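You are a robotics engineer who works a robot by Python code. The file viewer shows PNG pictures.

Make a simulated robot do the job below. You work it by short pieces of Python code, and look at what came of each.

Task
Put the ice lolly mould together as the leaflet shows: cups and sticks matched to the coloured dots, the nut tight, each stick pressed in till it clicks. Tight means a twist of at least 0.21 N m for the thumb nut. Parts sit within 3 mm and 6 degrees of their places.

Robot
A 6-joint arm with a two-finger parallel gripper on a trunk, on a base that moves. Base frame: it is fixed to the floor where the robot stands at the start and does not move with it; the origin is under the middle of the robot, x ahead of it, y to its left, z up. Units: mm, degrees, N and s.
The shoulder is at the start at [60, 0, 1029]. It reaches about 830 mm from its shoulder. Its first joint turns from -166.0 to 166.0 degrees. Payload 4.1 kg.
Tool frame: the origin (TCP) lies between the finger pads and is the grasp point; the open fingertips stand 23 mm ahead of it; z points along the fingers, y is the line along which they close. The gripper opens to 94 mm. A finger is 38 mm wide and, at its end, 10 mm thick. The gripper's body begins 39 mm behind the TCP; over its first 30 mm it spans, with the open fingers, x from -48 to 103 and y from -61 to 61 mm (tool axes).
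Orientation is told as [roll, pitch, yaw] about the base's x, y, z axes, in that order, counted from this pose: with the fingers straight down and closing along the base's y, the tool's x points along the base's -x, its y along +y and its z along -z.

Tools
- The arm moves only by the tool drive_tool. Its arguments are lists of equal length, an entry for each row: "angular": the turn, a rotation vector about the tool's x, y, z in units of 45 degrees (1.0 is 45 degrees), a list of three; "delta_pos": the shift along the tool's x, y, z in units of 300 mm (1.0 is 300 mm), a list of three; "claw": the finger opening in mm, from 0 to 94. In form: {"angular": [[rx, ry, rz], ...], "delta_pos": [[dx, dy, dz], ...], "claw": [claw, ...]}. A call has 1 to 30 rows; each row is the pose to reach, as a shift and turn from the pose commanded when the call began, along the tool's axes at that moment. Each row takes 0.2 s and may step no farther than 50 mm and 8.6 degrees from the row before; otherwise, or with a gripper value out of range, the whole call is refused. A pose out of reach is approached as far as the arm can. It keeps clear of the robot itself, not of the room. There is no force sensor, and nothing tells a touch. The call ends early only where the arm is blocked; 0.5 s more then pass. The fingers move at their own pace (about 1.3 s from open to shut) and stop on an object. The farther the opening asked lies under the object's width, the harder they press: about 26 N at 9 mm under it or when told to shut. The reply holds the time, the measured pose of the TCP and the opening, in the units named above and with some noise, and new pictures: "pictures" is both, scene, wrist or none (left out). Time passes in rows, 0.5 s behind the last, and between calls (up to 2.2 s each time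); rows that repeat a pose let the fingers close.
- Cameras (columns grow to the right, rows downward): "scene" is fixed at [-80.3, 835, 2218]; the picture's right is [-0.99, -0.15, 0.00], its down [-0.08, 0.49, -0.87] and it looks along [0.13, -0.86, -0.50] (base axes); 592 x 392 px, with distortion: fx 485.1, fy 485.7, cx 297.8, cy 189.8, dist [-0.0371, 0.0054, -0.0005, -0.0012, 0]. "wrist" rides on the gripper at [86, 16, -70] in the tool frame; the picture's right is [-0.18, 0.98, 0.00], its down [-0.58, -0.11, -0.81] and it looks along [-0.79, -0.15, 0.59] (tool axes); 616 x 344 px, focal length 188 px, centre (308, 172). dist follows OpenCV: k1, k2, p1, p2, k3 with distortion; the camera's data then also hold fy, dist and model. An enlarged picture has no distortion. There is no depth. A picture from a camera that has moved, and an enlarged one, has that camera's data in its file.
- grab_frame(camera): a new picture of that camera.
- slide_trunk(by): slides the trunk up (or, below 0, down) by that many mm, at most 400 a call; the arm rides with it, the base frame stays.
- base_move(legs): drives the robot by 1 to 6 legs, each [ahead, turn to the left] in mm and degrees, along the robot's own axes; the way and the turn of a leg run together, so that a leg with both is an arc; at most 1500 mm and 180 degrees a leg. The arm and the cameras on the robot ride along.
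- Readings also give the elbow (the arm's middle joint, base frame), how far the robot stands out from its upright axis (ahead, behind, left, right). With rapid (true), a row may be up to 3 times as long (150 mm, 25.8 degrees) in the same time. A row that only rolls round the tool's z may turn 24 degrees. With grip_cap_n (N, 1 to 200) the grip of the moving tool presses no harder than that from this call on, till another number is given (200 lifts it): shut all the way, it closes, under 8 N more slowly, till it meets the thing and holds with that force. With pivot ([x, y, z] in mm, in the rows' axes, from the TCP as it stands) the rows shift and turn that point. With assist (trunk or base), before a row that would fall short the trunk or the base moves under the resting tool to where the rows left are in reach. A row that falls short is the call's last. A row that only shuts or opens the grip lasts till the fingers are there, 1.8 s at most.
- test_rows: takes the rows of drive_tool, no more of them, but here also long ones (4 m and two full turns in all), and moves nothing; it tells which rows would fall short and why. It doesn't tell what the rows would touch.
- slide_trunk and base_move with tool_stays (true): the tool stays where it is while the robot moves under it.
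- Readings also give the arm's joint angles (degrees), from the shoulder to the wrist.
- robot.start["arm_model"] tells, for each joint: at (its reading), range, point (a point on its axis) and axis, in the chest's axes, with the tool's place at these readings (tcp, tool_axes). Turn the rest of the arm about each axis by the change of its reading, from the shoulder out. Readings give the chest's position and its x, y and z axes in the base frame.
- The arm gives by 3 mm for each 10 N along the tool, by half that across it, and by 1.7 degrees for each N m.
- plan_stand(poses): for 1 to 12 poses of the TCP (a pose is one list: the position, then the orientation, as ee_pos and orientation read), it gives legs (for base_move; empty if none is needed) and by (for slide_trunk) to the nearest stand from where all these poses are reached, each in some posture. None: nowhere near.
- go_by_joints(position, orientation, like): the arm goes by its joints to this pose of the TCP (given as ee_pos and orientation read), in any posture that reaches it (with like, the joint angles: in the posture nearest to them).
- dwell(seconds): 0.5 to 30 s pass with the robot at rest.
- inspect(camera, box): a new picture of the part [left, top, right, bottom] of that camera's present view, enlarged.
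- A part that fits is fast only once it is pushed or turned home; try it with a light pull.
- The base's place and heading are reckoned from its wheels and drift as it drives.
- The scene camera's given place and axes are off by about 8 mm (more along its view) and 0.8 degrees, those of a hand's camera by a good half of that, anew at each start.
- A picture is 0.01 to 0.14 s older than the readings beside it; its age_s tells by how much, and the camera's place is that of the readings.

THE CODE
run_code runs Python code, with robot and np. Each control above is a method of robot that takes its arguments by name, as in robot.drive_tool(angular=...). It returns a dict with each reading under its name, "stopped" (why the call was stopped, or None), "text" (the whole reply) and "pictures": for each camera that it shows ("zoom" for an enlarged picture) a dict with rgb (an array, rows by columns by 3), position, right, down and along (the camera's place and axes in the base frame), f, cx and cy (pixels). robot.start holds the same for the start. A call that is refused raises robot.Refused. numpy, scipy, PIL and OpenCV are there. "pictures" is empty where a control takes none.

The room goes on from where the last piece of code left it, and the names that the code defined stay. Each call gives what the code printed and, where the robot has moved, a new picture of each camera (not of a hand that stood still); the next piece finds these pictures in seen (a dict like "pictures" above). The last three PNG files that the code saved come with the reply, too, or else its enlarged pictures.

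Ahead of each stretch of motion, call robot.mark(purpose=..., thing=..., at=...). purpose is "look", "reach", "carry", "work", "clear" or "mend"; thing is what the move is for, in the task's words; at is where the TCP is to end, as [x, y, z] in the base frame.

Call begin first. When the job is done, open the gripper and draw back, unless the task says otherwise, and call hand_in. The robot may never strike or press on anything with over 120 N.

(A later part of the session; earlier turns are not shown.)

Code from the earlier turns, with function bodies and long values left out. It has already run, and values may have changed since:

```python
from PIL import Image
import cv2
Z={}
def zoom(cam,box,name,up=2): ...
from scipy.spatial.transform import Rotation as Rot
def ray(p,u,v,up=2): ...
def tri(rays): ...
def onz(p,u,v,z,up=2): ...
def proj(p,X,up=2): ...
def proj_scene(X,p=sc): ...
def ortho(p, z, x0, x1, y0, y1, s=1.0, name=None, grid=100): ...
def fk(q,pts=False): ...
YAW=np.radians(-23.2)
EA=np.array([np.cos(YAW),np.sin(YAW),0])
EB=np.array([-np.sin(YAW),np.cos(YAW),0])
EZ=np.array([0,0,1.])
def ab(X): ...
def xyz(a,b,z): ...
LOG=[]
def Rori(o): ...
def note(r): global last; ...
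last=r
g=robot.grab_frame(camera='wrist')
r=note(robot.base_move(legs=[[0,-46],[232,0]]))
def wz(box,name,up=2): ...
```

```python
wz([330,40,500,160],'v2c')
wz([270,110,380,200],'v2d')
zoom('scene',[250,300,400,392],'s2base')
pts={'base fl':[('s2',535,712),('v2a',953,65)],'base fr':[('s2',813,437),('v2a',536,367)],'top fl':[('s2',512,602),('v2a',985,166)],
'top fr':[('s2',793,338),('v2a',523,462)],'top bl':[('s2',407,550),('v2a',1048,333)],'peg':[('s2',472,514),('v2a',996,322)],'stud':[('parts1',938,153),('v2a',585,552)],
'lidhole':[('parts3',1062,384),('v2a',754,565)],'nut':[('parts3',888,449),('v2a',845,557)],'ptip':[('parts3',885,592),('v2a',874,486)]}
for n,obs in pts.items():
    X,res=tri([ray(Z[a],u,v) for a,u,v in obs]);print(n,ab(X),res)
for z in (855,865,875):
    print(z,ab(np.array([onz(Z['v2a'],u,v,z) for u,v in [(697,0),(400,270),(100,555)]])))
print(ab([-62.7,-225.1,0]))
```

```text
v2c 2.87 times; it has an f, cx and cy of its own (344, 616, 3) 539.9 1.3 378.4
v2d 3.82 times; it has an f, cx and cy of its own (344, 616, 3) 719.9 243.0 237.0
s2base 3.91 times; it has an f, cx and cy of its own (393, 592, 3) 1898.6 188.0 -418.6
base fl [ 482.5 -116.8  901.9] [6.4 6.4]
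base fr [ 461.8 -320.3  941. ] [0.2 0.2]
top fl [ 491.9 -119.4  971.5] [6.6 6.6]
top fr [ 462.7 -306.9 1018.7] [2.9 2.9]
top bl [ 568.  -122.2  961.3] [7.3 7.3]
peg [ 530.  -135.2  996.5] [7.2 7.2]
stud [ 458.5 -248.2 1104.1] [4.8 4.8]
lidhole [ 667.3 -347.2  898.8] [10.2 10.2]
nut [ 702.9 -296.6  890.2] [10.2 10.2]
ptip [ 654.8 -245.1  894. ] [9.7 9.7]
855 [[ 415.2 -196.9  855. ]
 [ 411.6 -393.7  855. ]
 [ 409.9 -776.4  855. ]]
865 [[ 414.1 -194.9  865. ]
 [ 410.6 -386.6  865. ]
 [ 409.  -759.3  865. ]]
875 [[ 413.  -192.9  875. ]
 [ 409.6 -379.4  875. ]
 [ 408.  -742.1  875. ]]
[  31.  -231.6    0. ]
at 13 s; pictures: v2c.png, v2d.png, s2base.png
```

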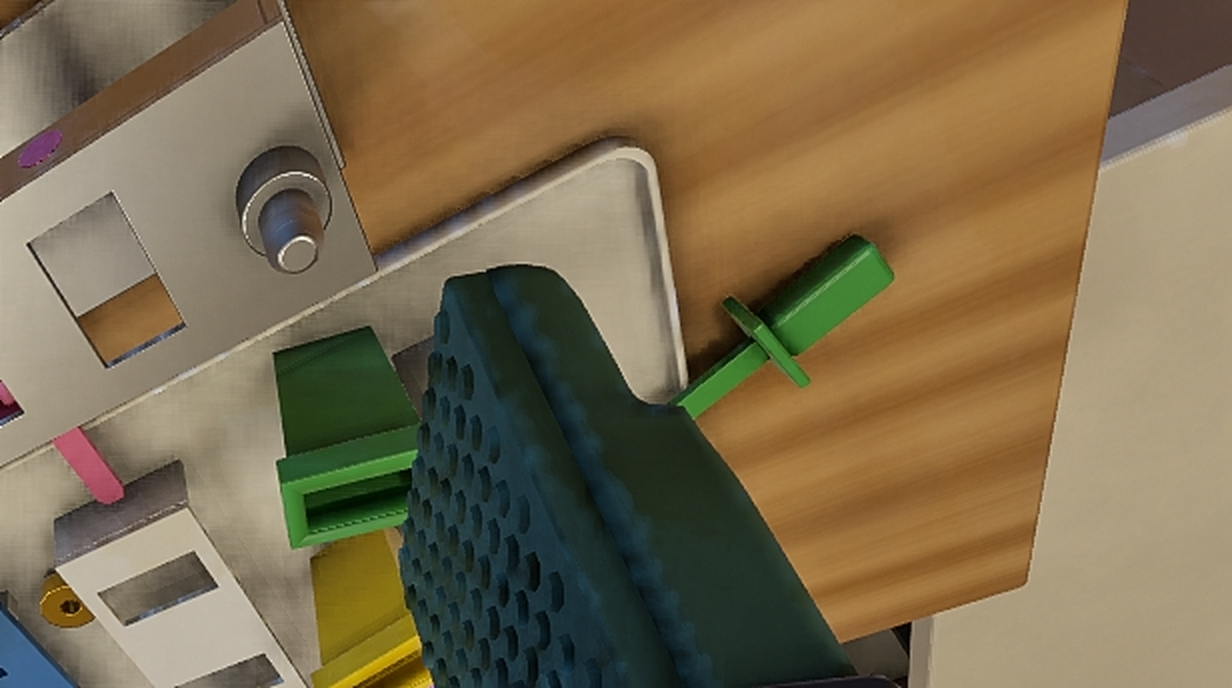

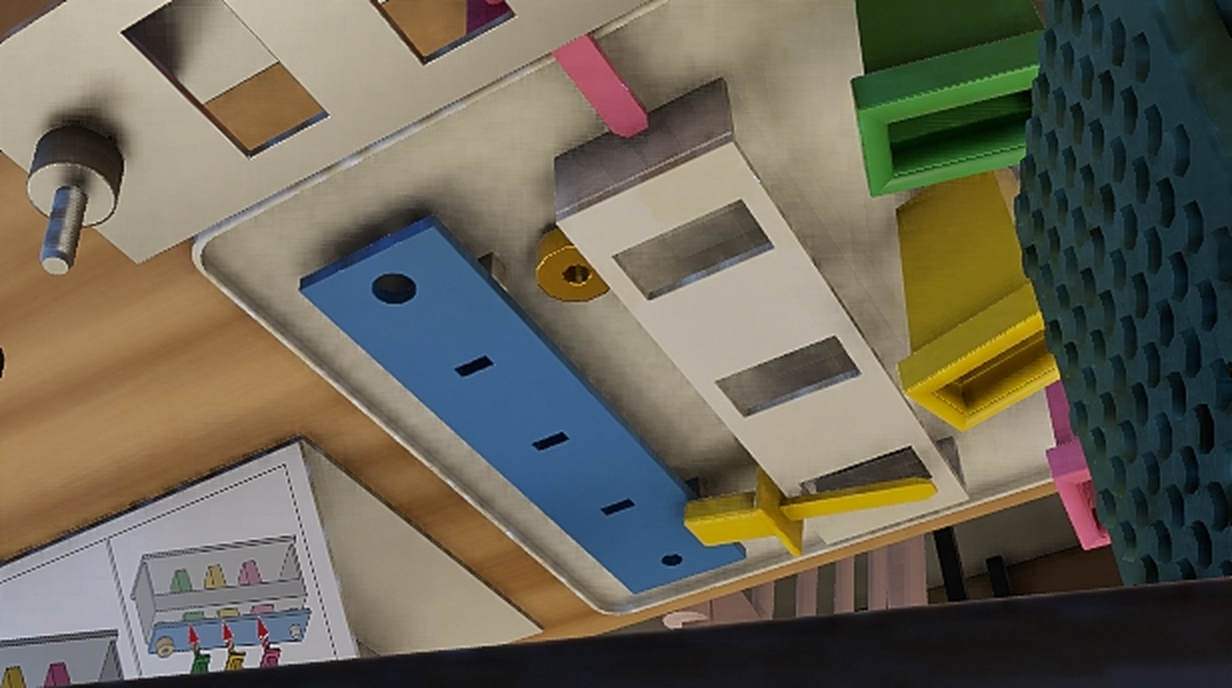

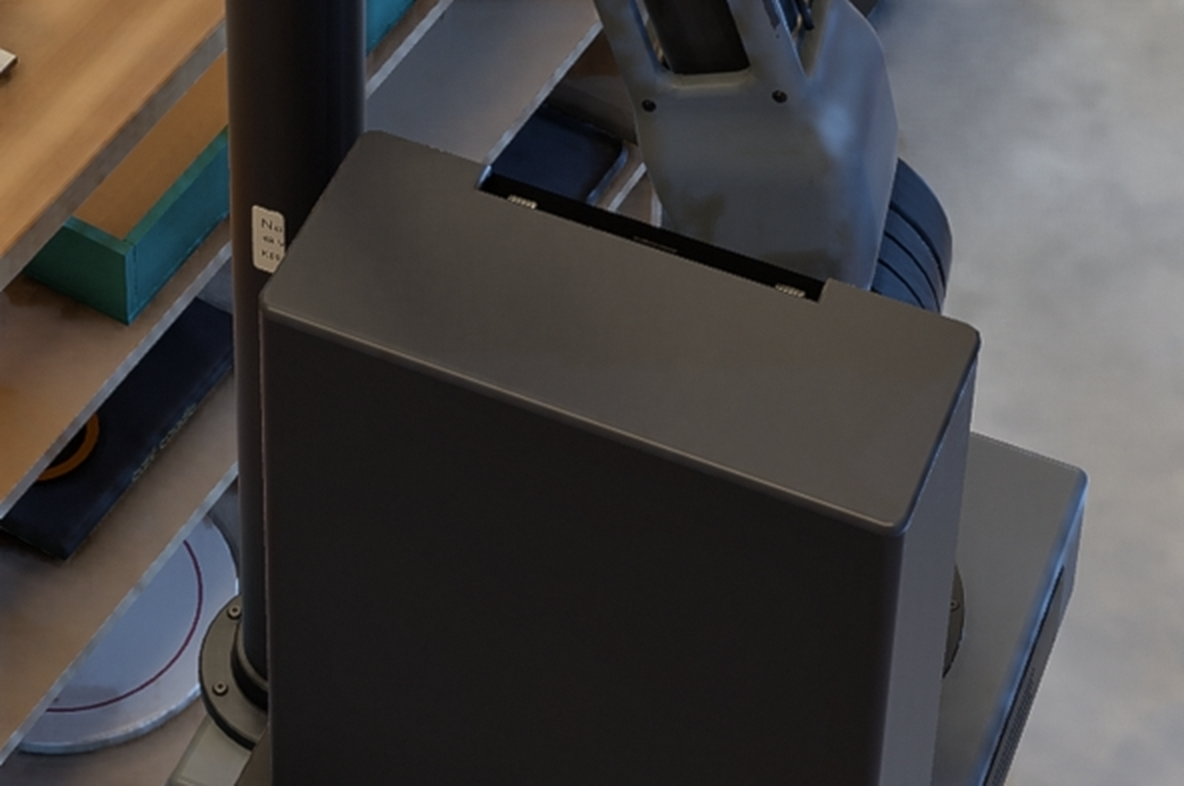

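```python
for z in (0,60,100):
    print(z,ab(np.array([onz(Z['v2a'],u,v,z) for u,v in [(562,0),(360,213),(205,412)]])))
```

```text
0 [[  411.4  -514.7    -0. ]
 [  409.6  -977.      0. ]
 [  443.9 -1583.5     0. ]]
60 [[  409.5  -495.6    60. ]
 [  407.8  -935.4    60. ]
 [  440.5 -1512.5    60. ]]
100 [[  408.3  -482.8   100. ]
 [  406.7  -907.7   100. ]
 [  438.3 -1465.2   100. ]]
at 13 s; pictures: none, as the robot has not moved
```

```python
r=note(robot.base_move(legs=[[0,82.8],[100,0]],tool_stays=True))
print(r['text']);print(ab(r['chest position']))
```

```text
t 27.5 pos [347.2, -329.8, 1166.9] ab [ 449.  -166.4 1166.9] ori [-0.2, -0.3, -45.9] gap 93.9 q [-12.6, -20.4, 0.0, 114.9, -0.2, 85.2, 36.2] stopped None
time: 27.5
ee_pos: [347.2, -329.8, 1166.9]
orientation: [-0.2, -0.3, -45.9]
finger_gap: 93.9
joint angles: [-12.6, -20.4, 0.0, 114.9, -0.2, 85.2, 36.2]
elbow: [11.2, -270.8, 1332.0]
trunk travel left (down, up): [-459.0, 131.0]
robot x, y, heading: [29.7, -263.0, -22.1]
stands out: [368.0, 264.0, 268.0, 268.0]
chest position: [30.6, -262.1, 1028.9]
chest axes: [[0.9252, -0.3794, 0.0002], [0.3794, 0.9252, -0.0001], [-0.0001, 0.0001, 1.0]]
[ 131.4 -228.9 1028.9]
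at 27 s; pictures: scene, wrist
```

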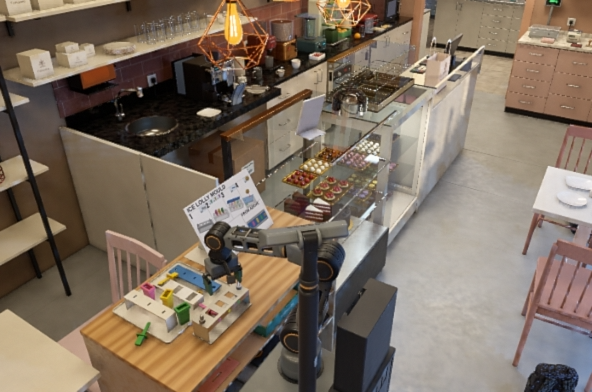

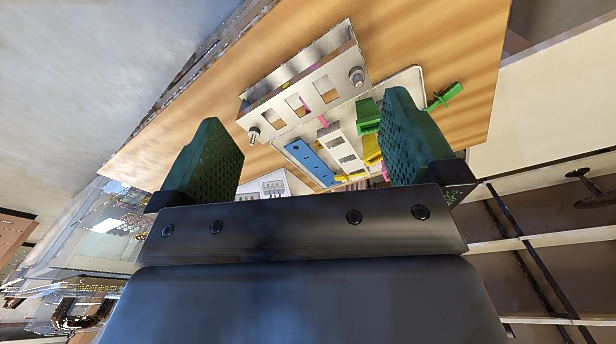

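```python
np.set_printoptions(precision=2,suppress=True,linewidth=170)
for i in range(4):
    g=robot.grab_frame(camera='wrist')['pictures']['wrist']
    print(g['position'],np.round(g['right'],4).tolist(),np.round(g['along'],4).tolist())
def camR(p): return np.stack([p['right'],p['down'],p['along']],1)
Rt=Rori(last['orientation']);print(Rt.T@(g['position']-last['ee_pos']));print(np.round(Rt.T@camR(g),4).tolist())
p=robot.start['pictures']['wrist'];Rt=Rori(robot.start['orientation']);print(Rt.T@(p['position']-robot.start['ee_pos']));print(np.round(Rt.T@camR(p),4).tolist())
import time
t=time.time();p=robot.inspect(camera='wrist',box=[250,50,353,107]);print(time.time()-t,p['text'],{k:v for k,v in p['pictures']['zoom'].items() if k!='rgb'})
import subprocess;print(subprocess.getoutput('date -u'))
```

```text
[ 297.9 -257.2 1236.9] [0.8348, 0.5506, -0.0005] [0.4455, -0.6761, -0.587]
[ 297.9 -257.2 1236.9] [0.8348, 0.5506, -0.0005] [0.4455, -0.6761, -0.587]
[ 297.9 -257.2 1236.9] [0.8348, 0.5506, -0.0005] [0.4455, -0.6761, -0.587]
[ 297.9 -257.2 1236.9] [0.8348, 0.5506, -0.0005] [0.4455, -0.6761, -0.587]
[ 86.08  14.87 -70.5 ]
[[-0.1855, -0.5811, -0.7925], [0.9827, -0.1114, -0.1485], [-0.002, -0.8063, 0.5917]]
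[ 85.5   15.08 -69.43]
[[-0.1854, -0.5813, -0.7923], [0.9826, -0.1106, -0.1489], [-0.0011, -0.8061, 0.5918]]
0.9221737384796143 5.98 times; it has an f, cx and cy of its own {'position': array([ 297.9, -257.2, 1236.9]), 'right': array([ 0.83,  0.55, -0.  ]), 'down': array([ 0.32, -0.49,  0.81]), 'along': array([ 0.45, -0.68, -0.59]), 'f': 1126.4, 'cx': 346.9, 'cy': 731.2, 'age_s': 0.046}
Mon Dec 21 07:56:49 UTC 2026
at 27 s; pictures: 028_zoom.png
```

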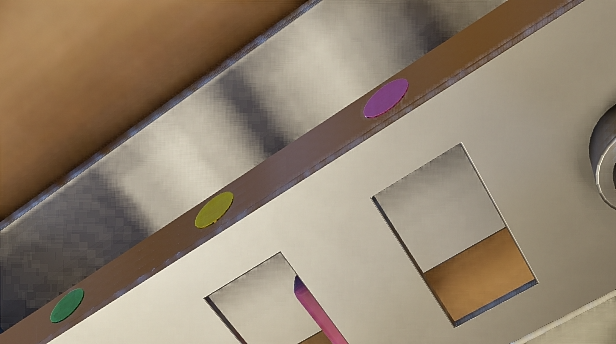

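```python
import pickle
V={}
def mosaic(name,box=(0,0,616,232),S=6,cam='wrist'):
    u0,v0,u1,v1=box
    if cam=='wrist': f0,cx0,cy0,tw,th,Wd,Ht=188.3,308,172,616/S,344/S,616,344
    else: f0,cx0,cy0,tw,th,Wd,Ht=485.1,297.8,189.8,592/S,392/S,592,392
    f=f0*S;cx=(cx0-u0)*S;cy=(cy0-v0)*S
    w,h=int((u1-u0)*S),int((v1-v0)*S)
    acc=np.zeros((h,w,3),np.float32);wt=np.zeros((h,w),np.float32)
    tw=int(np.ceil(tw));th=int(np.ceil(th))
    nx=max(1,int(np.ceil((u1-u0-4)/(tw-4))));ny=max(1,int(np.ceil((v1-v0-4)/(th-4))))
    for y in np.linspace(v0,max(v0,v1-th),ny):
        for x in np.linspace(u0,max(u0,u1-tw),nx):
            x=int(min(round(x),Wd-tw));y=int(min(round(y),Ht-th))
            p=robot.inspect(camera=cam,box=[x,y,x+tw,y+th])['pictures']['zoom']
            s=f/p['f']
            M=np.array([[s,0,(0.5-p['cx'])*s+cx-0.5],[0,s,(0.5-p['cy'])*s+cy-0.5]])
            hh,ww=p['rgb'].shape[:2]
            wx=np.minimum(np.arange(ww)+1,ww-np.arange(ww)).clip(0,20);wy=np.minimum(np.arange(hh)+1,hh-np.arange(hh)).clip(0,20)
            m=cv2.warpAffine(np.outer(wy,wx).astype(np.float32)**2,M,(w,h))
            acc+=cv2.warpAffine(p['rgb'].astype(np.float32),M,(w,h),flags=cv2.INTER_CUBIC,borderMode=cv2.BORDER_REPLICATE)*m[...,None];wt+=m
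    d={k:np.array(p[k]) for k in('position','right','down','along')}
    d.update(rgb=(acc/np.maximum(wt,1e-6)[...,None]).clip(0,255).astype(np.uint8),f=f,cx=cx,cy=cy,cam=cam,ee=(list(last['ee_pos']),list(last['orientation'])),gap=last['finger_gap'])
    V[name]=d;pickle.dump(d,open(f'view_{name}.pkl','wb'))
    return d
def show(name,box=None,s=None,out=None,marks=None,lines=None,gamma=1.0,tick=None):
    p=V[name];im=p['rgb']
    if box is None: box=(0,0,im.shape[1],im.shape[0])
    x0,y0,x1,y1=[int(v) for v in box]
    x0=max(x0,0);y0=max(y0,0);x1=min(x1,im.shape[1]);y1=min(y1,im.shape[0])
    if s is None: s=min(1300/(x1-x0),900/(y1-y0))
    c=cv2.resize(im[y0:y1,x0:x1],None,fx=s,fy=s,interpolation=cv2.INTER_CUBIC if s>1 else cv2.INTER_AREA)
    if gamma!=1: c=(255*(c/255.)**gamma).astype(np.uint8)
    c=np.ascontiguousarray(c)
    if tick is None: tick=[t for t in (10,20,50,100,200,500) if t*s>=70][0]
    for x in range(-(-x0//tick)*tick,x1,tick):
        X=int((x-x0)*s);cv2.line(c,(X,0),(X,8),(0,255,255),1);cv2.putText(c,str(x),(X+2,18),0,0.4,(0,255,255),1)
    for y in range(-(-y0//tick)*tick,y1,tick):
        Y=int((y-y0)*s);cv2.line(c,(0,Y),(8,Y),(0,255,255),1);cv2.putText(c,str(y),(10,Y+4),0,0.4,(0,255,255),1)
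    T=lambda q:(int(round(((q[0]-x0)*s-0.5)*16)),int(round(((q[1]-y0)*s-0.5)*16)))
    for q in (marks if marks is not None else []):
        if np.all(np.abs(q)<1e5): cv2.circle(c,T(q),40,(255,0,0),1,cv2.LINE_AA,4)
    for L in (lines if lines is not None else []):
        for q1,q2 in zip(L[:-1],L[1:]):
            if np.all(np.abs(q1)<1e5) and np.all(np.abs(q2)<1e5): cv2.line(c,T(q1),T(q2),(0,255,255),1,cv2.LINE_AA,4)
    Image.fromarray(c).save((out or name)+'.png');print('shown',name,'origin',(x0,y0),'scale',round(s,4))
t=time.time();mosaic('A',(150,0,500,210));print(time.time()-t)
show('A',(450,50,1450,900),s=1,out='A1')
show('A',(650,600,1550,1200),s=1.4,out='A2')
```

```text
25.653761863708496
shown A origin (450, 50) scale 1
shown A origin (650, 600) scale 1.4
at 27 s; pictures: A1.png, A2.png
```

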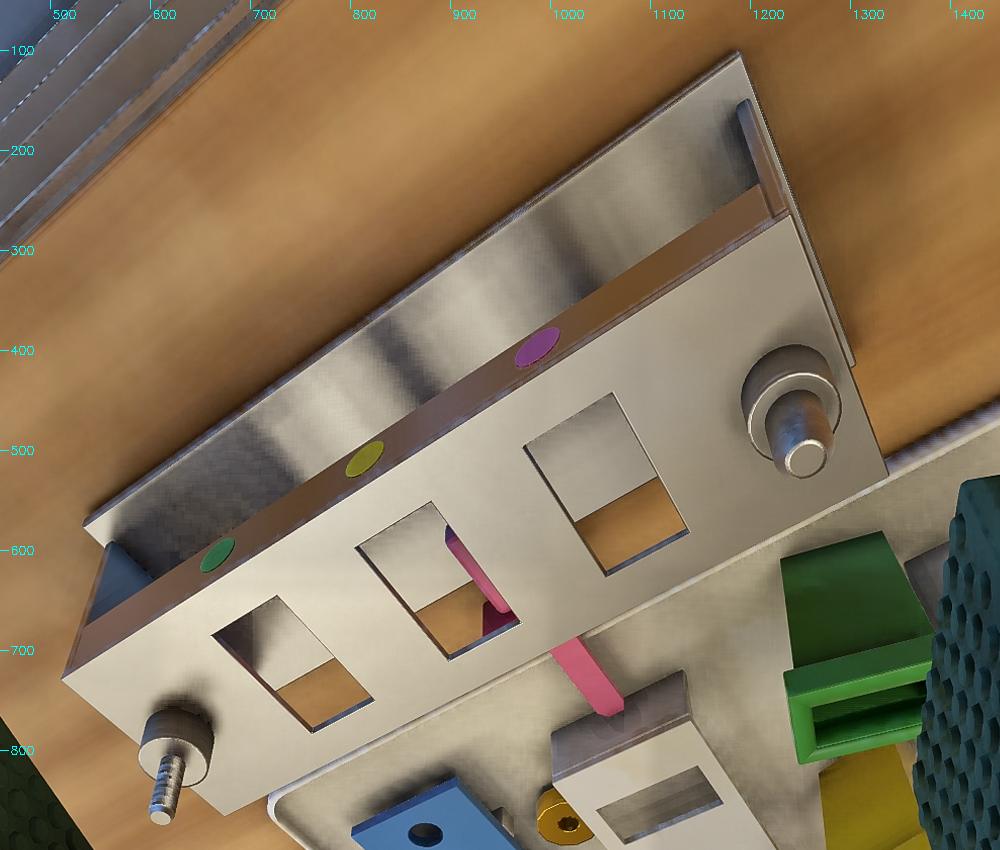

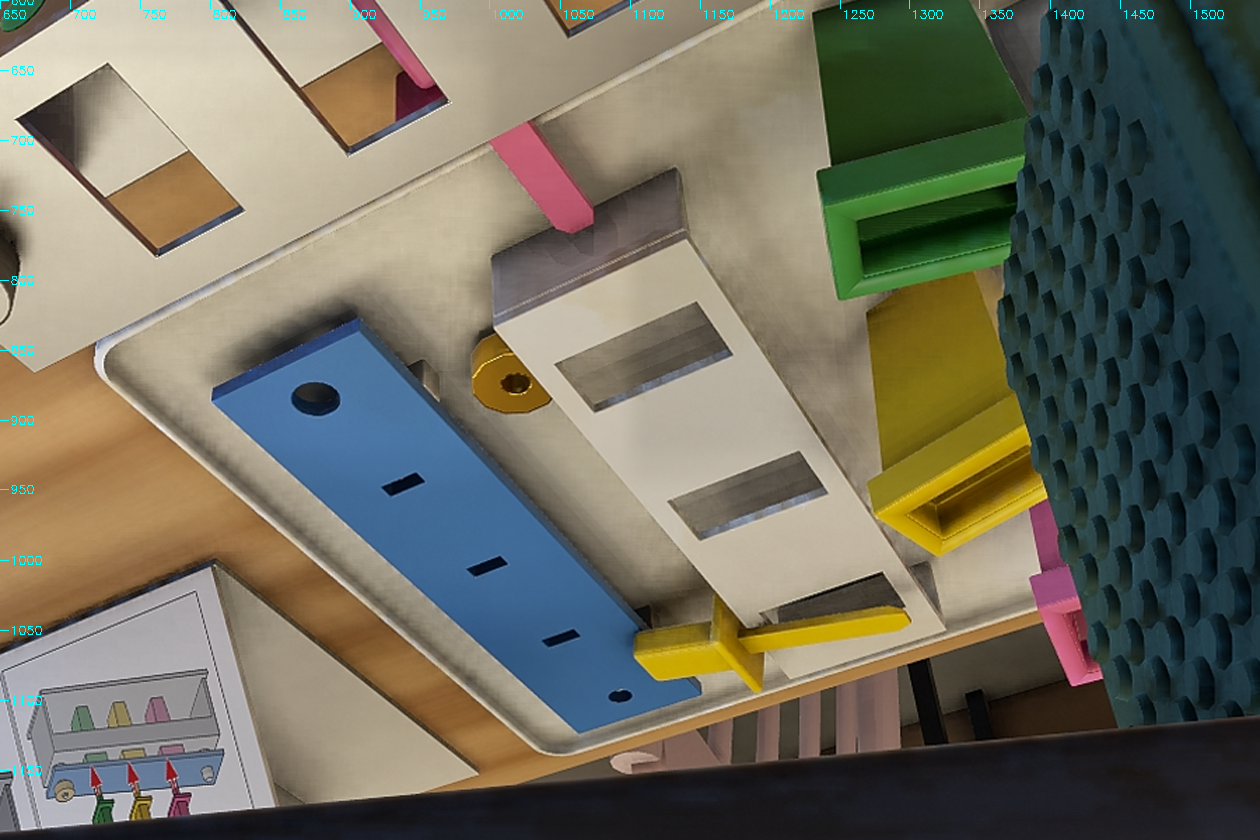

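```python
mosaic('S',(105,255,265,355),cam='scene')
show('A',(0,650,700,1260),s=1.4,out='A3')
show('A',(1300,400,2100,1200),s=1.1,out='A4')
show('S',None,s=1.5,out='S1')
```

```text
shown A origin (0, 650) scale 1.4
shown A origin (1300, 400) scale 1.1
shown S origin (0, 0) scale 1.5
at 27 s; pictures: A3.png, A4.png, S1.png
```

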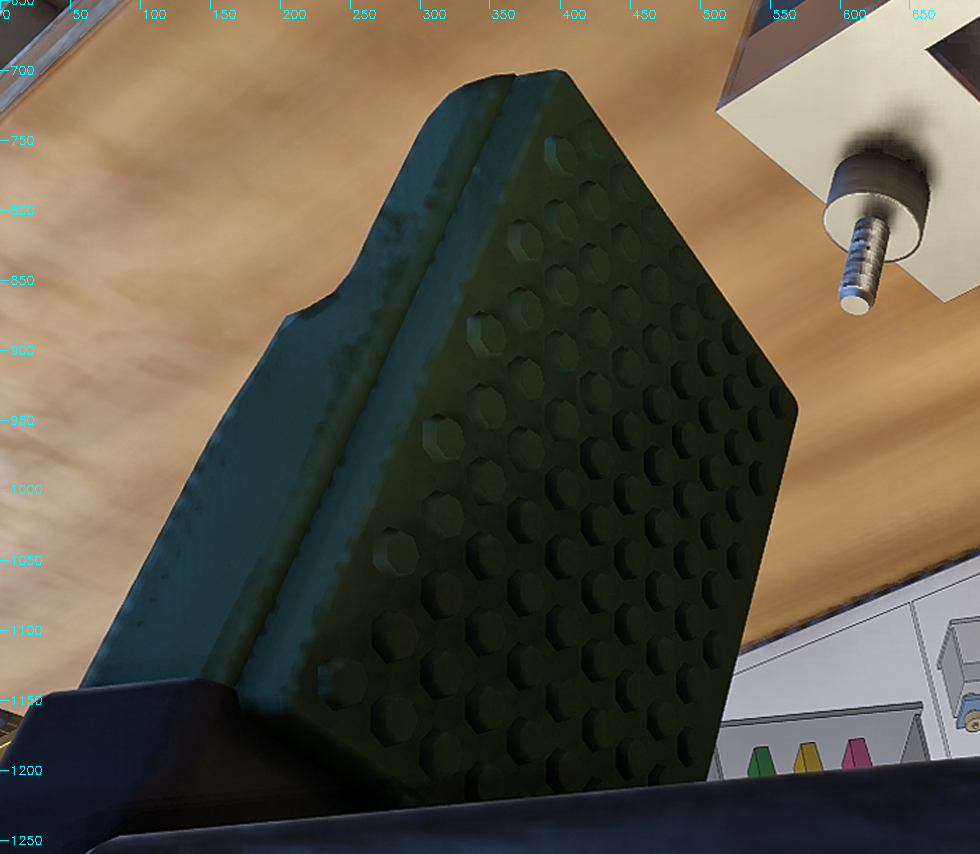

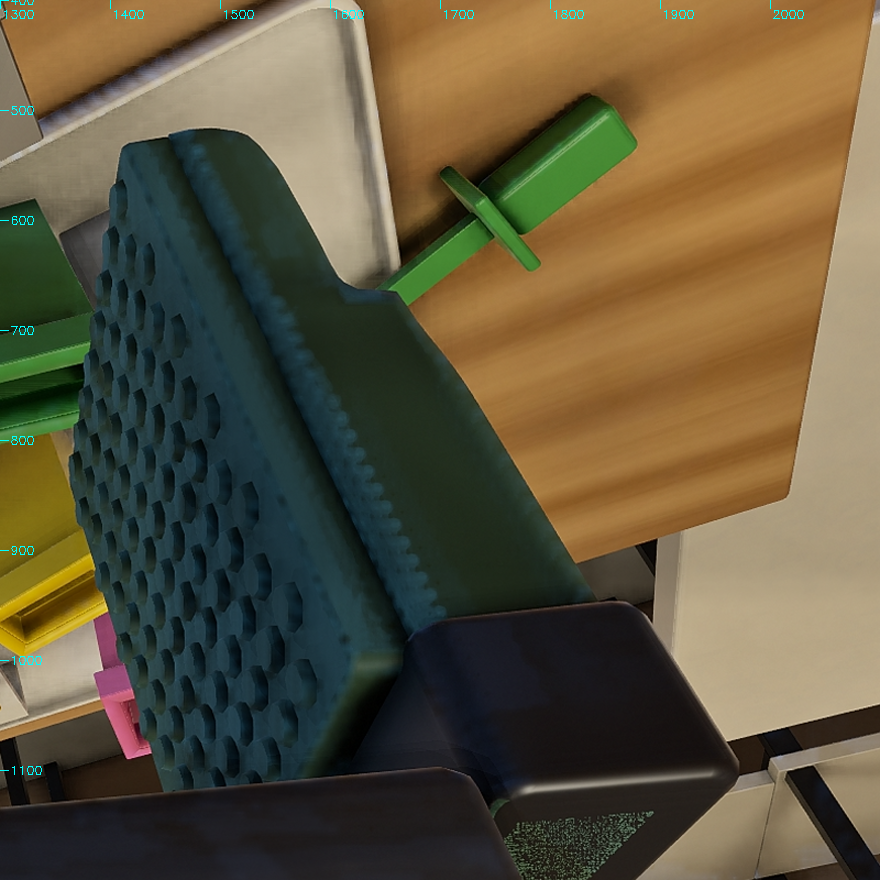

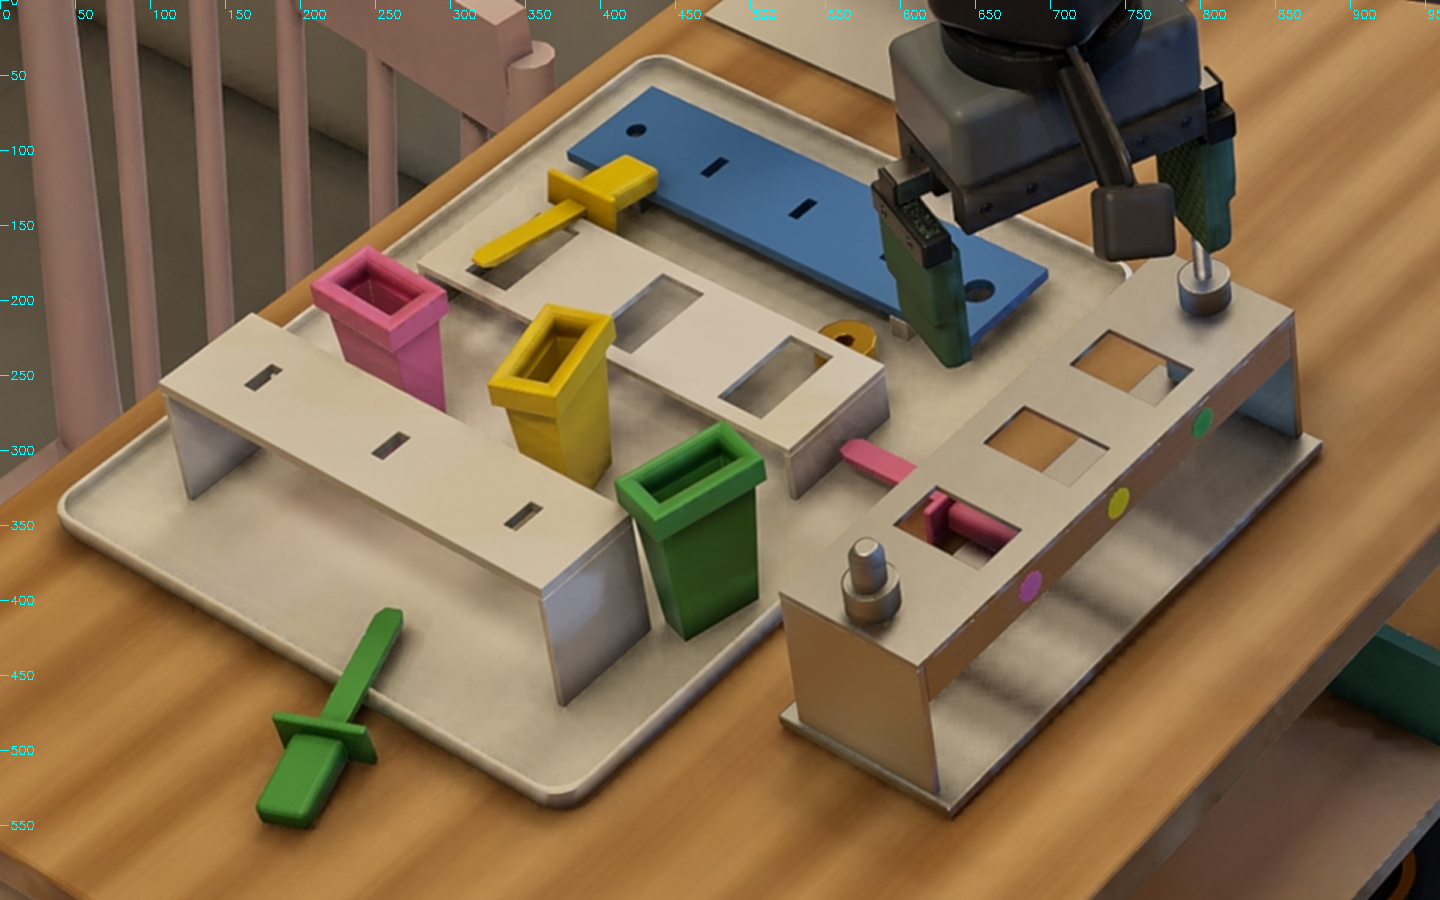

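```python
MR=np.array([[-0.1854,-0.5812,-0.7924],[0.9826,-0.1100,-0.1494],[-0.0005,-0.8063,0.5916]])
U_,_,Vt=np.linalg.svd(MR);MR=U_@Vt
MT=np.array([86.,15.6,-70.])
pA=V['A']
def tray(p,u,v,MR=MR,MT=MT):
    d=MR@np.array([(u-p['cx'])/p['f'],(v-p['cy'])/p['f'],1]);return MT,d/np.linalg.norm(d)
for n,u,v,y in [('L near',400,697,-47),('L far',571,938,-47),('R near',1411,529,47),('R far',1361,822,47),('R near top',1627,996,47),('L near top',210,1158,-47)]:
    o,d=tray(pA,u,v);print(n,o+d*(y-o[1])/d[1])
for n,l,r_ in [('near',(400,697),(1411,529)),('far',(571,938),(1361,822))]:
    o,d1=tray(pA,*l);o,d2=tray(pA,*r_)
    A_=np.stack([d2,-d1],1);s=np.linalg.lstsq(A_,np.array([0,94,0.]),rcond=None)[0];print(n,o+d1*s[1],o+d2*s[0])
# rough layout
for n,u,v,z in [('g rim',1234,722,945),('g rim',1249,814,945),('w pink',974,496,952),('w',1063,442,952),('w',1140,582,952),('w',1056,626,952),('top',511,728,952),('top',1240,265,952),('top',1339,524,952),('top',675,865,952)]:
    print(n,ab(onz(pA,u,v,z,1)))
for u,v in [(411,322),(480,281),(510,306),(436,349)]: print('gS',ab(onz(V['S'],u,v,945,1)))
```

```text
L near [ 30.07 -47.    17.66]
L far [ -5.23 -47.    18.11]
R near [22.7  47.   28.68]
R far [-16.52  47.    31.03]
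R near top [ 23.5   47.   -26.44]
L near top [ 28.65 -47.   -30.9 ]
near [ 27.88 -49.46  21.1 ] [27.65 44.54 20.96]
far [ -8.98 -49.57  21.73] [-8.05 44.41 22.69]
g rim [ 620.62 -171.71  945.  ]
g rim [ 660.94 -182.35  945.  ]
w pink [ 508.87 -199.31  952.  ]
w [ 509.36 -173.32  952.  ]
w [ 554.94 -174.01  952.  ]
w [ 554.32 -200.21  952.  ]
top [ 492.33 -360.52  952.  ]
top [ 496.73 -121.81  952.  ]
top [ 568.56 -122.6   952.  ]
top [ 564.79 -360.97  952.  ]
gS [ 690.73 -146.39  945.  ]
gS [ 680.07 -195.51  945.  ]
gS [ 648.87 -189.02  945.  ]
gS [ 661.33 -137.67  945.  ]
at 27 s; pictures: none, as the robot has not moved
```

```python
from scipy.spatial.transform import Slerp
def Rdesk(yaw,tilt=0,lean=0):
    # yaw: of the look direction from the desk's a axis; tilt>0: fingers point toward the look direction; lean about it
    return (Rot.from_euler('z',np.degrees(YAW)+yaw,degrees=True)*Rot.from_euler('y',-tilt,degrees=True)*Rot.from_euler('x',lean,degrees=True)).as_matrix()@np.diag([-1.,1,-1])
def campose_tool(p):
    Rc=camR(p);U_,_,Vt=np.linalg.svd(Rc);Rc=U_@Vt
    Rt=Rc@MR.T
    return np.array(p['position'])-Rt@MT,Rt
MOUNT=[]
def meas():
    p=robot.grab_frame(camera='wrist')['pictures']['wrist']
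    return campose_tool(p)
CMD=list(meas());CLAW=94.
def rows_for(wps,v=32,w=7.0,blend=25,claw=None,start=None,acc=14):
    P0,R0=start if start is not None else CMD
    Ps=[np.array(P0,float)]+[np.array(x[0],float) for x in wps];Rs=Rot.from_matrix([R0]+[x[1] for x in wps])
    cl=[CLAW]+[None]*len(wps)
    vs=[]
    for i,x in enumerate(wps):
        o=x[2] if len(x)>2 else {}
        cl[i+1]=o.get('claw',cl[i]);vs.append(o.get('v',v))
    L=[max(np.linalg.norm(Ps[i+1]-Ps[i])/vs[i],np.degrees((Rs[i].inv()*Rs[i+1]).magnitude())/(wps[i][2].get('w',w) if len(wps[i])>2 else w),1e-3) for i in range(len(wps))]
    S=np.concatenate([[0],np.cumsum(L)])
    # time grid in rows; box filter rounds the corners and eases the ends
    k=1.5;dt=0.05;T=S[-1]+k;n=int(np.ceil(T));ts=np.arange(1,n+1)*T/n
    sl=Slerp(S,Rs);out=[]
    for t in ts:
        ss=np.clip(np.linspace(t-k,t,15),0,S[-1])
        P=np.array([np.interp(ss,S,[p[j] for p in Ps]).mean() for j in range(3)])
        R=sl(ss).mean().as_matrix()
        j=min(np.searchsorted(S,min(t,S[-1])-1e-9),len(wps))
        out.append((P,R,cl[max(j,1)]))
    out[-1]=(Ps[-1],Rs[-1].as_matrix(),cl[-1])
    return out
def rel(rows,start):
    P0,R0=start
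    return dict(angular=[(Rot.from_matrix(R0.T@R).as_rotvec(degrees=True)/45).tolist() for P,R,c in rows],delta_pos=[(R0.T@(P-P0)/300).tolist() for P,R,c in rows],claw=[float(c) for P,R,c in rows])
def err():
    P,R=meas();return ab(P-CMD[0]),ab(Rot.from_matrix(R@CMD[1].T).as_rotvec(degrees=True))
def run_rows(rows,**kw):
    global CMD,CLAW
    for i in range(0,len(rows),30):
        ch=rows[i:i+30]
        r=robot.drive_tool(**rel(ch,CMD),**kw)
        CMD=[ch[-1][0].copy(),ch[-1][1].copy()];CLAW=ch[-1][2]
        note(r)
        p=robot.grab_frame(camera='wrist')['pictures']['wrist'];Rt=Rori(r['orientation'])
        MOUNT.append((Rt.T@(p['position']-np.array(r['ee_pos'])),Rt.T@camR(p)))
        if r['stopped'] or 'short' in r['text'] or 'block' in r['text']:
            print('!!',r['text']);break
    P,R=meas();print('meas ab',ab(P),'err',*err())
    return r
def move(wps,test=False,**kw):
    mk={k:kw.pop(k) for k in ('v','w') if k in kw}
    rows=rows_for(wps,**mk)
    if test:
        t=robot.test_rows(**rel(rows[:30],CMD));print(len(rows),'rows;',t['text']);return t
    return run_rows(rows,**kw)
def grip(c,n=1,**kw):
    return run_rows([(CMD[0],CMD[1],c)]*n,**kw)
print(ab(CMD[0]),Rot.from_matrix(CMD[1]@np.diag([-1,1,-1])).as_euler('xyz',degrees=True))
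robot.mark(purpose='reach',thing='green cup',at=xyz(641,-177,958).tolist())
wp=[(xyz(555,-185,1115),Rdesk(-58))]
move(wp,test=True)
move(wp)
mosaic('B',(100,0,520,210));show('B')
```

```text
[ 448.74 -166.91 1167.4 ] [ -0.11  -0.31 -45.91]
7 rows; every row is in reach
t 29.3 pos [437.9, -388.0, 1115.4] ab [ 555.34 -184.12 1115.4 ] ori [-0.2, 0.3, -81.3] gap 93.9 q [-5.8, -0.7, 0.0, 105.2, 0.2, 75.7, 64.7] stopped None
["joints allow a turn about the tool's z of: [100.0, -230.0]"]
meas ab [ 554.97 -184.8  1115.75] err [-0.03  0.2   0.75] [0.13 0.3  0.02]
shown B origin (0, 0) scale 0.5159
at 29 s; pictures: scene, wrist, B.png
```

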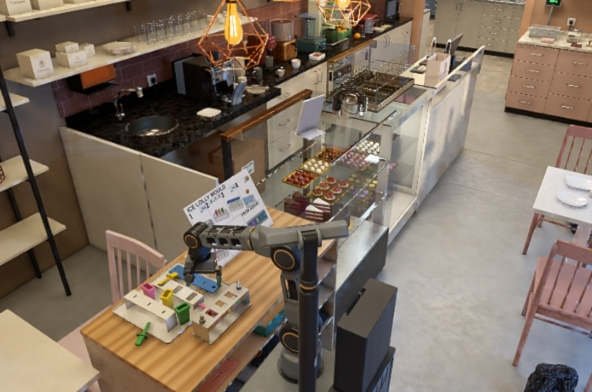

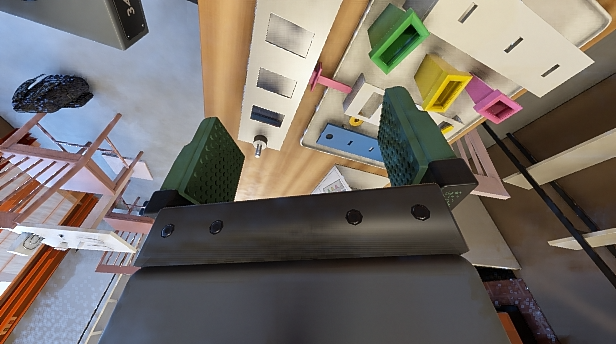

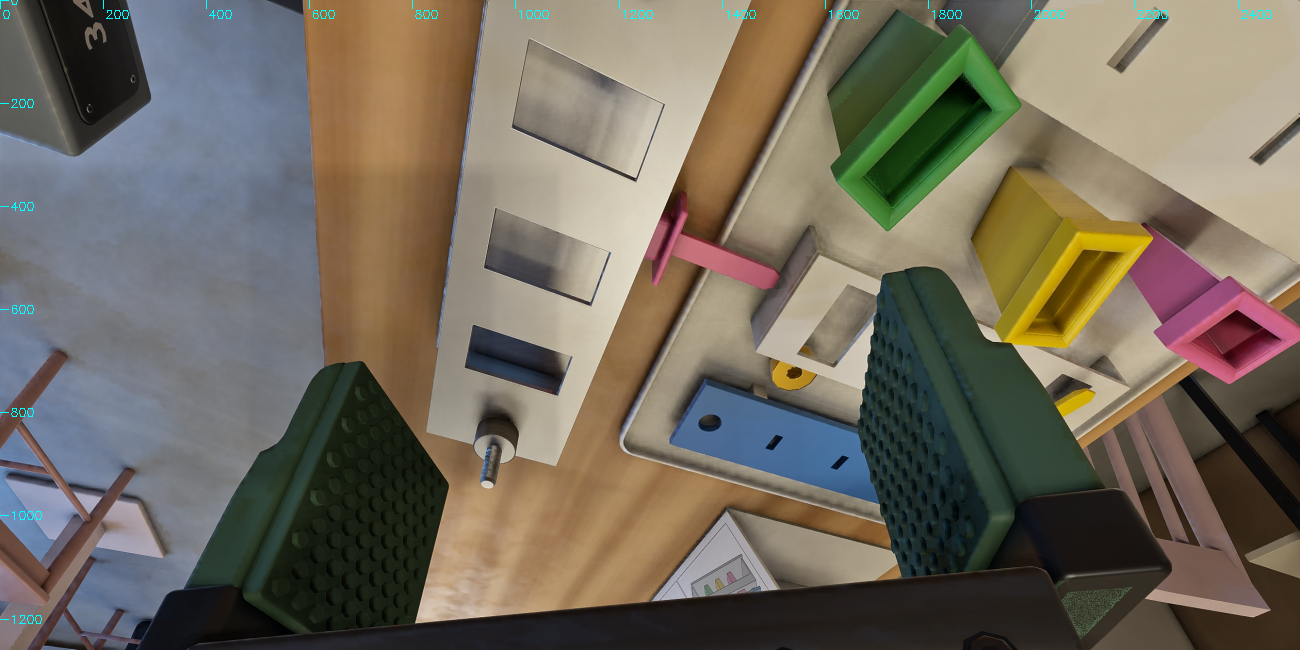

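```python
show('B',(750,0,1750,1000),s=1,out='B1')
show('B',(1550,0,2520,850),s=1.2,out='B2')
```

```text
shown B origin (750, 0) scale 1
shown B origin (1550, 0) scale 1.2
at 29 s; pictures: B1.png, B2.png
```

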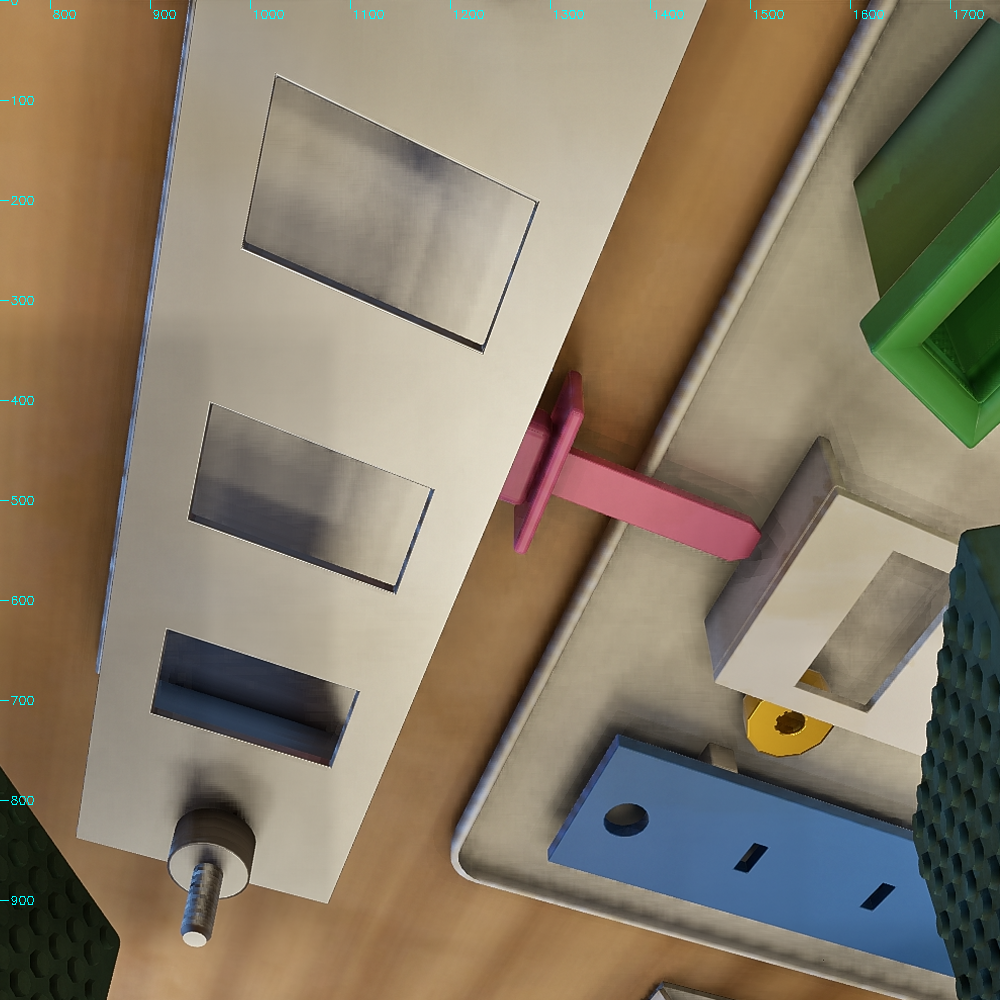

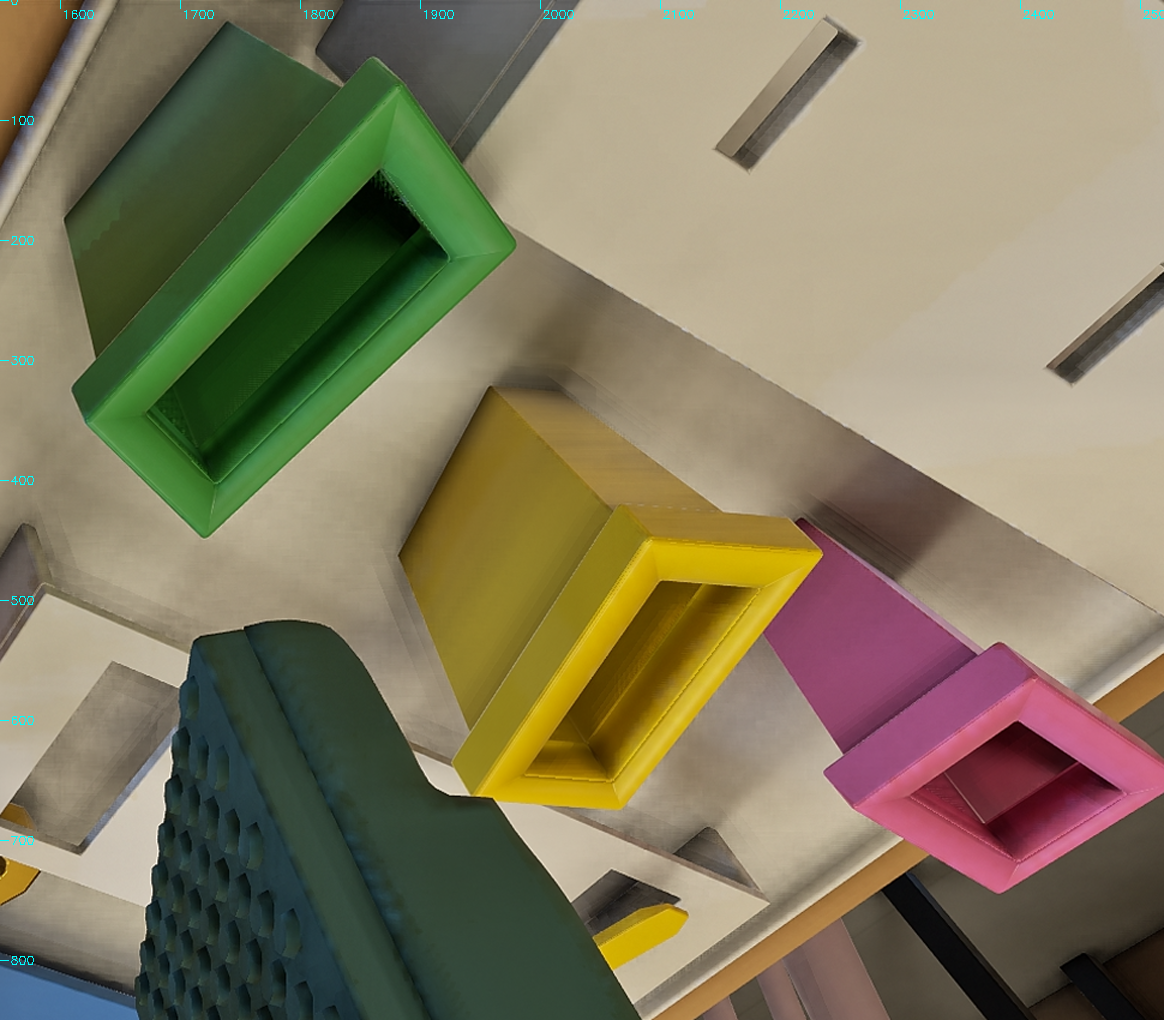

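```python
from scipy.optimize import least_squares
OBS={}
def add(view,org,s,d):
    for n,(u,v) in d.items(): OBS.setdefault(n,{})[view]=(org[0]+u/s,org[1]+v/s)
add('A',(450,50),1,dict(wp_fr=(523,446),wp_fl=(613,392),wp_bl=(690,532),wp_br=(606,576),wy_fr=(354,546),wy_fl=(432,501),wy_bl=(521,623),wy_br=(449,660),
 wg_fr=(212,635),wg_fl=(277,595),wg_bl=(374,700),wg_br=(312,732),top_fr=(61,679),top_fl=(790,215),top_bl=(889,474),top_br=(225,815),stud=(161,817),peg=(805,459)))
add('A',(650,600),1.4,dict(lid_fr=(212,402),lid_fl=(359,330),lid_br=(580,732),lid_bl=(701,693),lid_big=(316,398),lid_s1=(403,484),lid_s2=(487,566),lid_s3=(561,638),lid_small=(620,695),
 r1_fr=(555,365),r1_fl=(697,302),r1_bl=(733,354),r1_br=(595,412),r2_fr=(667,501),r2_fl=(800,451),r2_bl=(828,494),r2_br=(702,540),rack_fr=(494,327),rack_fl=(687,238),rack_bl=(945,630),nut=(516,383),
 gc_br=(838,299),yc_br=(939,555),pc_br=(1072,686),ptip=(582,229),ytip=(908,616),gbot_fr=(813,12)))
add('B',(750,0),1,dict(wp_fl=(275,74),wp_bl=(539,201),wp_br=(484,353),wp_fr=(241,248),wy_fl=(210,403),wy_bl=(435,489),wy_br=(397,593),wy_fr=(187,520),
 wg_fl=(166,629),wg_bl=(360,690),wg_br=(332,767),wg_fr=(150,713),top_fr=(77,836),top_br=(328,903),stud=(195,939),lid_fl=(620,736),lid_fr=(556,862),lid_big=(626,819),lid_s1=(751,857),lid_s2=(878,896),
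 rack_fl=(836,489),rack_fr=(716,683),r1_fl=(893,551),r1_fr=(794,685),r1_br=(868,712),nut=(789,721),ptip=(753,548)))
add('B',(1550,0),1.2,dict(gc_br=(205,537),yc_br=(623,808),pc_br=(1001,892),rack_bl=(768,900),ytip=(686,918),gbot_fr=(65,218)))
CAL=np.zeros(6)  # rotation (deg) and shift (mm) of the true camera, in tool axes
DP={}
def cam(view,cal=None,dp=None):
    cal=CAL if cal is None else cal
    p=V[view];P,Rt=campose_tool(p)
    if dp is None: dp=DP.get(view,np.zeros(6))
    if p['cam']=='scene':
        Rc=Rot.from_rotvec(dp[:3],degrees=True).as_matrix()@camR(p);o=p['position']+dp[3:]
    else:
        Rt=Rot.from_rotvec(dp[:3],degrees=True).as_matrix()@Rt;P=P+dp[3:]
        Rc=Rt@Rot.from_rotvec(cal[:3],degrees=True).as_matrix()@MR;o=P+Rt@(MT+cal[3:])
    return dict(position=o,right=Rc[:,0],down=Rc[:,1],along=Rc[:,2],f=p['f'],cx=p['cx'],cy=p['cy'])
def toolcam(view,cal=None):
    cal=CAL if cal is None else cal;p=V[view]
    Rc=Rot.from_rotvec(cal[:3],degrees=True).as_matrix()@MR
    return dict(position=MT+cal[3:],right=Rc[:,0],down=Rc[:,1],along=Rc[:,2],f=p['f'],cx=p['cx'],cy=p['cy'])
PAD=[('A',-1,1,(400,697)),('A',-1,-1,(572,938)),('A',1,1,(1410,528)),('A',1,-1,(1360,822))]
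X3={}
def bundle(sp=0.3,sr=0.05,verbose=True,flat=(('wp_','wy_','wg_','top_'),('lid_',),('r1_','r2_','rack_'))):
    global CAL,PADP
    names=[n for n in OBS if len(OBS[n])>=2];views=sorted({v for n in names for v in OBS[n]})
    x0=np.concatenate([CAL,[0,19,23,0]]+[DP.get(v,np.zeros(6)) for v in views]+[tri([ray(cam(v),*uv,1) for v,uv in OBS[n].items()])[0] for n in names])
    nv=len(views);idx={v:[i for i,n in enumerate(names) if v in OBS[n]] for v in views}
    uv={v:np.array([OBS[names[i]][v] for i in idx[v]]) for v in views}
    groups=[[i for i,n in enumerate(names) if n.startswith(g)] for g in flat]
    def f(x,rep=False):
        cal=x[:6];px,pw,pz,pg=x[6:10];X=x[10+6*nv:].reshape(-1,3);R=[cal[:3]/0.5,cal[3:]/5,[px/10,(pw-19)/1,(pz-23)/0.7,pg/0.7]]
        for j,v in enumerate(views):
            dp=x[10+6*j:16+6*j];e=proj(cam(v,cal,dp),X[idx[v]],1)-uv[v];R.append(e.ravel()/1.0)
            R.append(np.r_[dp[:3]/1,dp[3:]/20] if V[v]['cam']=='scene' else np.r_[dp[:3]/sr,dp[3:]/sp])
            if rep: print(v,'rms',np.sqrt((e**2).mean()).round(2),'dp',dp,'bad',[(names[i],q.round(1).tolist()) for i,q in zip(idx[v],e) if np.abs(q).max()>2.5])
        for v,sy,sx,q in PAD:
            R.append((proj(toolcam(v,cal),[px+sx*pw,sy*(V[v]['gap']/2+pg),pz],1)[0]-q)/4)
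        for g in groups:
            if len(g)>1: R.append((X[g,2]-X[g,2].mean())/0.3)
        return np.concatenate(R)
    s=least_squares(f,x0,loss='soft_l1',f_scale=2,x_scale='jac');x=s.x
    sd=np.sqrt(np.diag(np.linalg.inv(s.jac.T@s.jac)))
    CAL=x[:6].copy();PADP=x[6:10]
    for j,v in enumerate(views): DP[v]=x[10+6*j:16+6*j].copy()
    for i,n in enumerate(names): X3[n]=x[10+6*nv+3*i:13+6*nv+3*i].copy()
    f(x,True);print('CAL',CAL,'sd',sd[:6],'pad',PADP,sd[6:10])
    if verbose:
        for i,n in enumerate(names): print(n,ab(X3[n]),sd[10+6*nv+3*i:13+6*nv+3*i])
bundle()
```

```text
A rms 0.91 dp [ 0.    0.02  0.06  0.    0.07 -0.06] bad [('lid_fl', [1.8, -3.6]), ('ytip', [-0.9, 3.6])]
B rms 0.58 dp [-0.02 -0.01 -0.05 -0.   -0.07  0.06] bad [('lid_fl', [-0.3, 3.1])]
CAL [-0.25 -0.75 -0.09 -6.49  2.09  1.64] sd [0.14 0.16 0.26 1.74 0.61 1.51] pad [ 1.39 18.15 22.96  0.29] [1.82 0.39 0.69 0.67]
wp_fr [ 516.37 -198.47  958.45] [0.64 1.13 1.8 ]
wp_fl [ 516.78 -172.76  958.52] [0.67 1.22 1.8 ]
wp_bl [ 561.99 -173.33  958.37] [0.61 1.29 1.81]
wp_br [ 561.77 -199.17  958.28] [0.59 1.2  1.81]
wy_fr [ 515.26 -252.38  958.27] [0.65 0.99 1.81]
wy_fl [ 515.84 -226.62  958.47] [0.64 1.05 1.8 ]
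wy_bl [ 561.69 -227.28  958.31] [0.58 1.12 1.82]
wy_br [ 561.36 -252.83  958.22] [0.6  1.07 1.82]
wg_fr [ 514.74 -305.9   958.42] [0.71 0.97 1.81]
wg_fl [ 515.02 -280.5   958.42] [0.67 0.96 1.81]
wg_bl [ 560.81 -281.1   958.25] [0.64 1.05 1.82]
wg_br [ 560.49 -306.57  958.24] [0.68 1.05 1.82]
top_fr [ 501.29 -356.17  958.24] [0.84 1.03 1.82]
top_br [ 572.6  -357.25  958.35] [0.81 1.15 1.82]
stud [ 536.99 -342.27  995.27] [0.72 1.13 1.82]
lid_fr [ 653.42 -370.64  900.94] [1.18 1.79 2.49]
lid_fl [ 650.58 -312.92  901.04] [1.03 1.68 2.49]
lid_big [ 667.96 -342.64  901.15] [1.16 1.73 2.49]
lid_s1 [ 717.36 -343.14  901.12] [1.43 1.88 2.49]
lid_s2 [ 771.71 -343.68  901.11] [1.79 2.07 2.5 ]
r1_fr [ 682.05 -266.79  915.93] [1.11 1.61 2.41]
r1_fl [ 682.43 -222.37  915.91] [1.12 1.59 2.41]
r1_br [ 707.28 -266.96  915.84] [1.27 1.69 2.41]
rack_fr [ 660.59 -274.14  915.82] [0.99 1.55 2.4 ]
rack_fl [ 659.34 -214.14  915.93] [0.98 1.53 2.41]
rack_bl [ 878.09 -216.13  915.89] [2.63 2.27 2.42]
nut [ 696.19 -287.21  901.63] [1.35 2.   2.83]
gc_br [ 656.36 -179.15  962.21] [1.03 1.64 2.35]
yc_br [ 767.83 -191.8   962.61] [2.51 2.46 3.11]
pc_br [ 859.3  -178.08  963.25] [5.08 3.72 4.28]
ptip [ 656.29 -242.81  898.51] [1.05 1.65 2.67]
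ytip [ 852.37 -223.24  924.79] [4.16 3.75 4.37]
gbot_fr [ 636.4  -165.52  885.67] [0.98 1.58 2.64]
at 29 s; pictures: none, as the robot has not moved
```

```python
def rect(view,org,s,pts,z):
    Q=ab(np.array([onz(cam(view),org[0]+u/s,org[1]+v/s,z,1) for u,v in pts]))
    c=Q.mean(0);e1=(Q[1]-Q[0]+Q[2]-Q[3])/2;e2=(Q[3]-Q[0]+Q[2]-Q[1])/2
    print('centre',c,'e1 len %.1f ang %.1f'%(np.linalg.norm(e1),np.degrees(np.arctan2(e1[1],e1[0]))),'e2 len %.1f ang %.1f'%(np.linalg.norm(e2),np.degrees(np.arctan2(e2[1],e2[0]))));return Q
print(rect('B',(1550,0),1.2,[(399,82),(86,424),(205,538),(517,243)],962.3))
print(rect('B',(1550,0),1.2,[(651,538),(475,797),(623,809),(824,554)],962.3))
print(rect('B',(1550,0),1.2,[(1033,677),(1182,779),(1001,893),(853,808)],962.3))
print(rect('B',(1550,0),1.2,[(826,15),(712,149),(748,172),(863,42)],945))
print(ab(onz(cam('B'),1550+470/1.2,160/1.2,945,1)))
```

```text
centre [ 648.22 -151.09  962.3 ] e1 len 50.4 ang -104.4 e2 len 29.9 ang -14.4
[[ 639.89 -122.97  962.3 ]
 [ 627.57 -171.78  962.3 ]
 [ 656.39 -179.2   962.3 ]
 [ 669.04 -130.42  962.3 ]]
centre [ 746.43 -172.38  962.3 ] e1 len 50.1 ang -72.9 e2 len 30.4 ang 16.2
[[ 724.49 -152.69  962.3 ]
 [ 739.14 -200.55  962.3 ]
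 [ 768.43 -192.13  962.3 ]
 [ 753.65 -144.16  962.3 ]]
centre [ 836.13 -161.99  962.3 ] e1 len 50.9 ang -3.2 e2 len 30.2 ang -92.3
[[ 811.24 -145.45  962.3 ]
 [ 862.21 -148.38  962.3 ]
 [ 860.88 -178.47  962.3 ]
 [ 810.19 -175.66  962.3 ]]
centre [ 700.19 -105.7   945.  ] e1 len 15.7 ang -91.1 e2 len 7.5 ang -0.1
[[ 696.56  -97.82  945.  ]
 [ 696.3  -113.56  945.  ]
 [ 703.76 -113.54  945.  ]
 [ 704.13  -97.86  945.  ]]
[ 665.04 -127.13  945.  ]
at 29 s; pictures: none, as the robot has not moved
```

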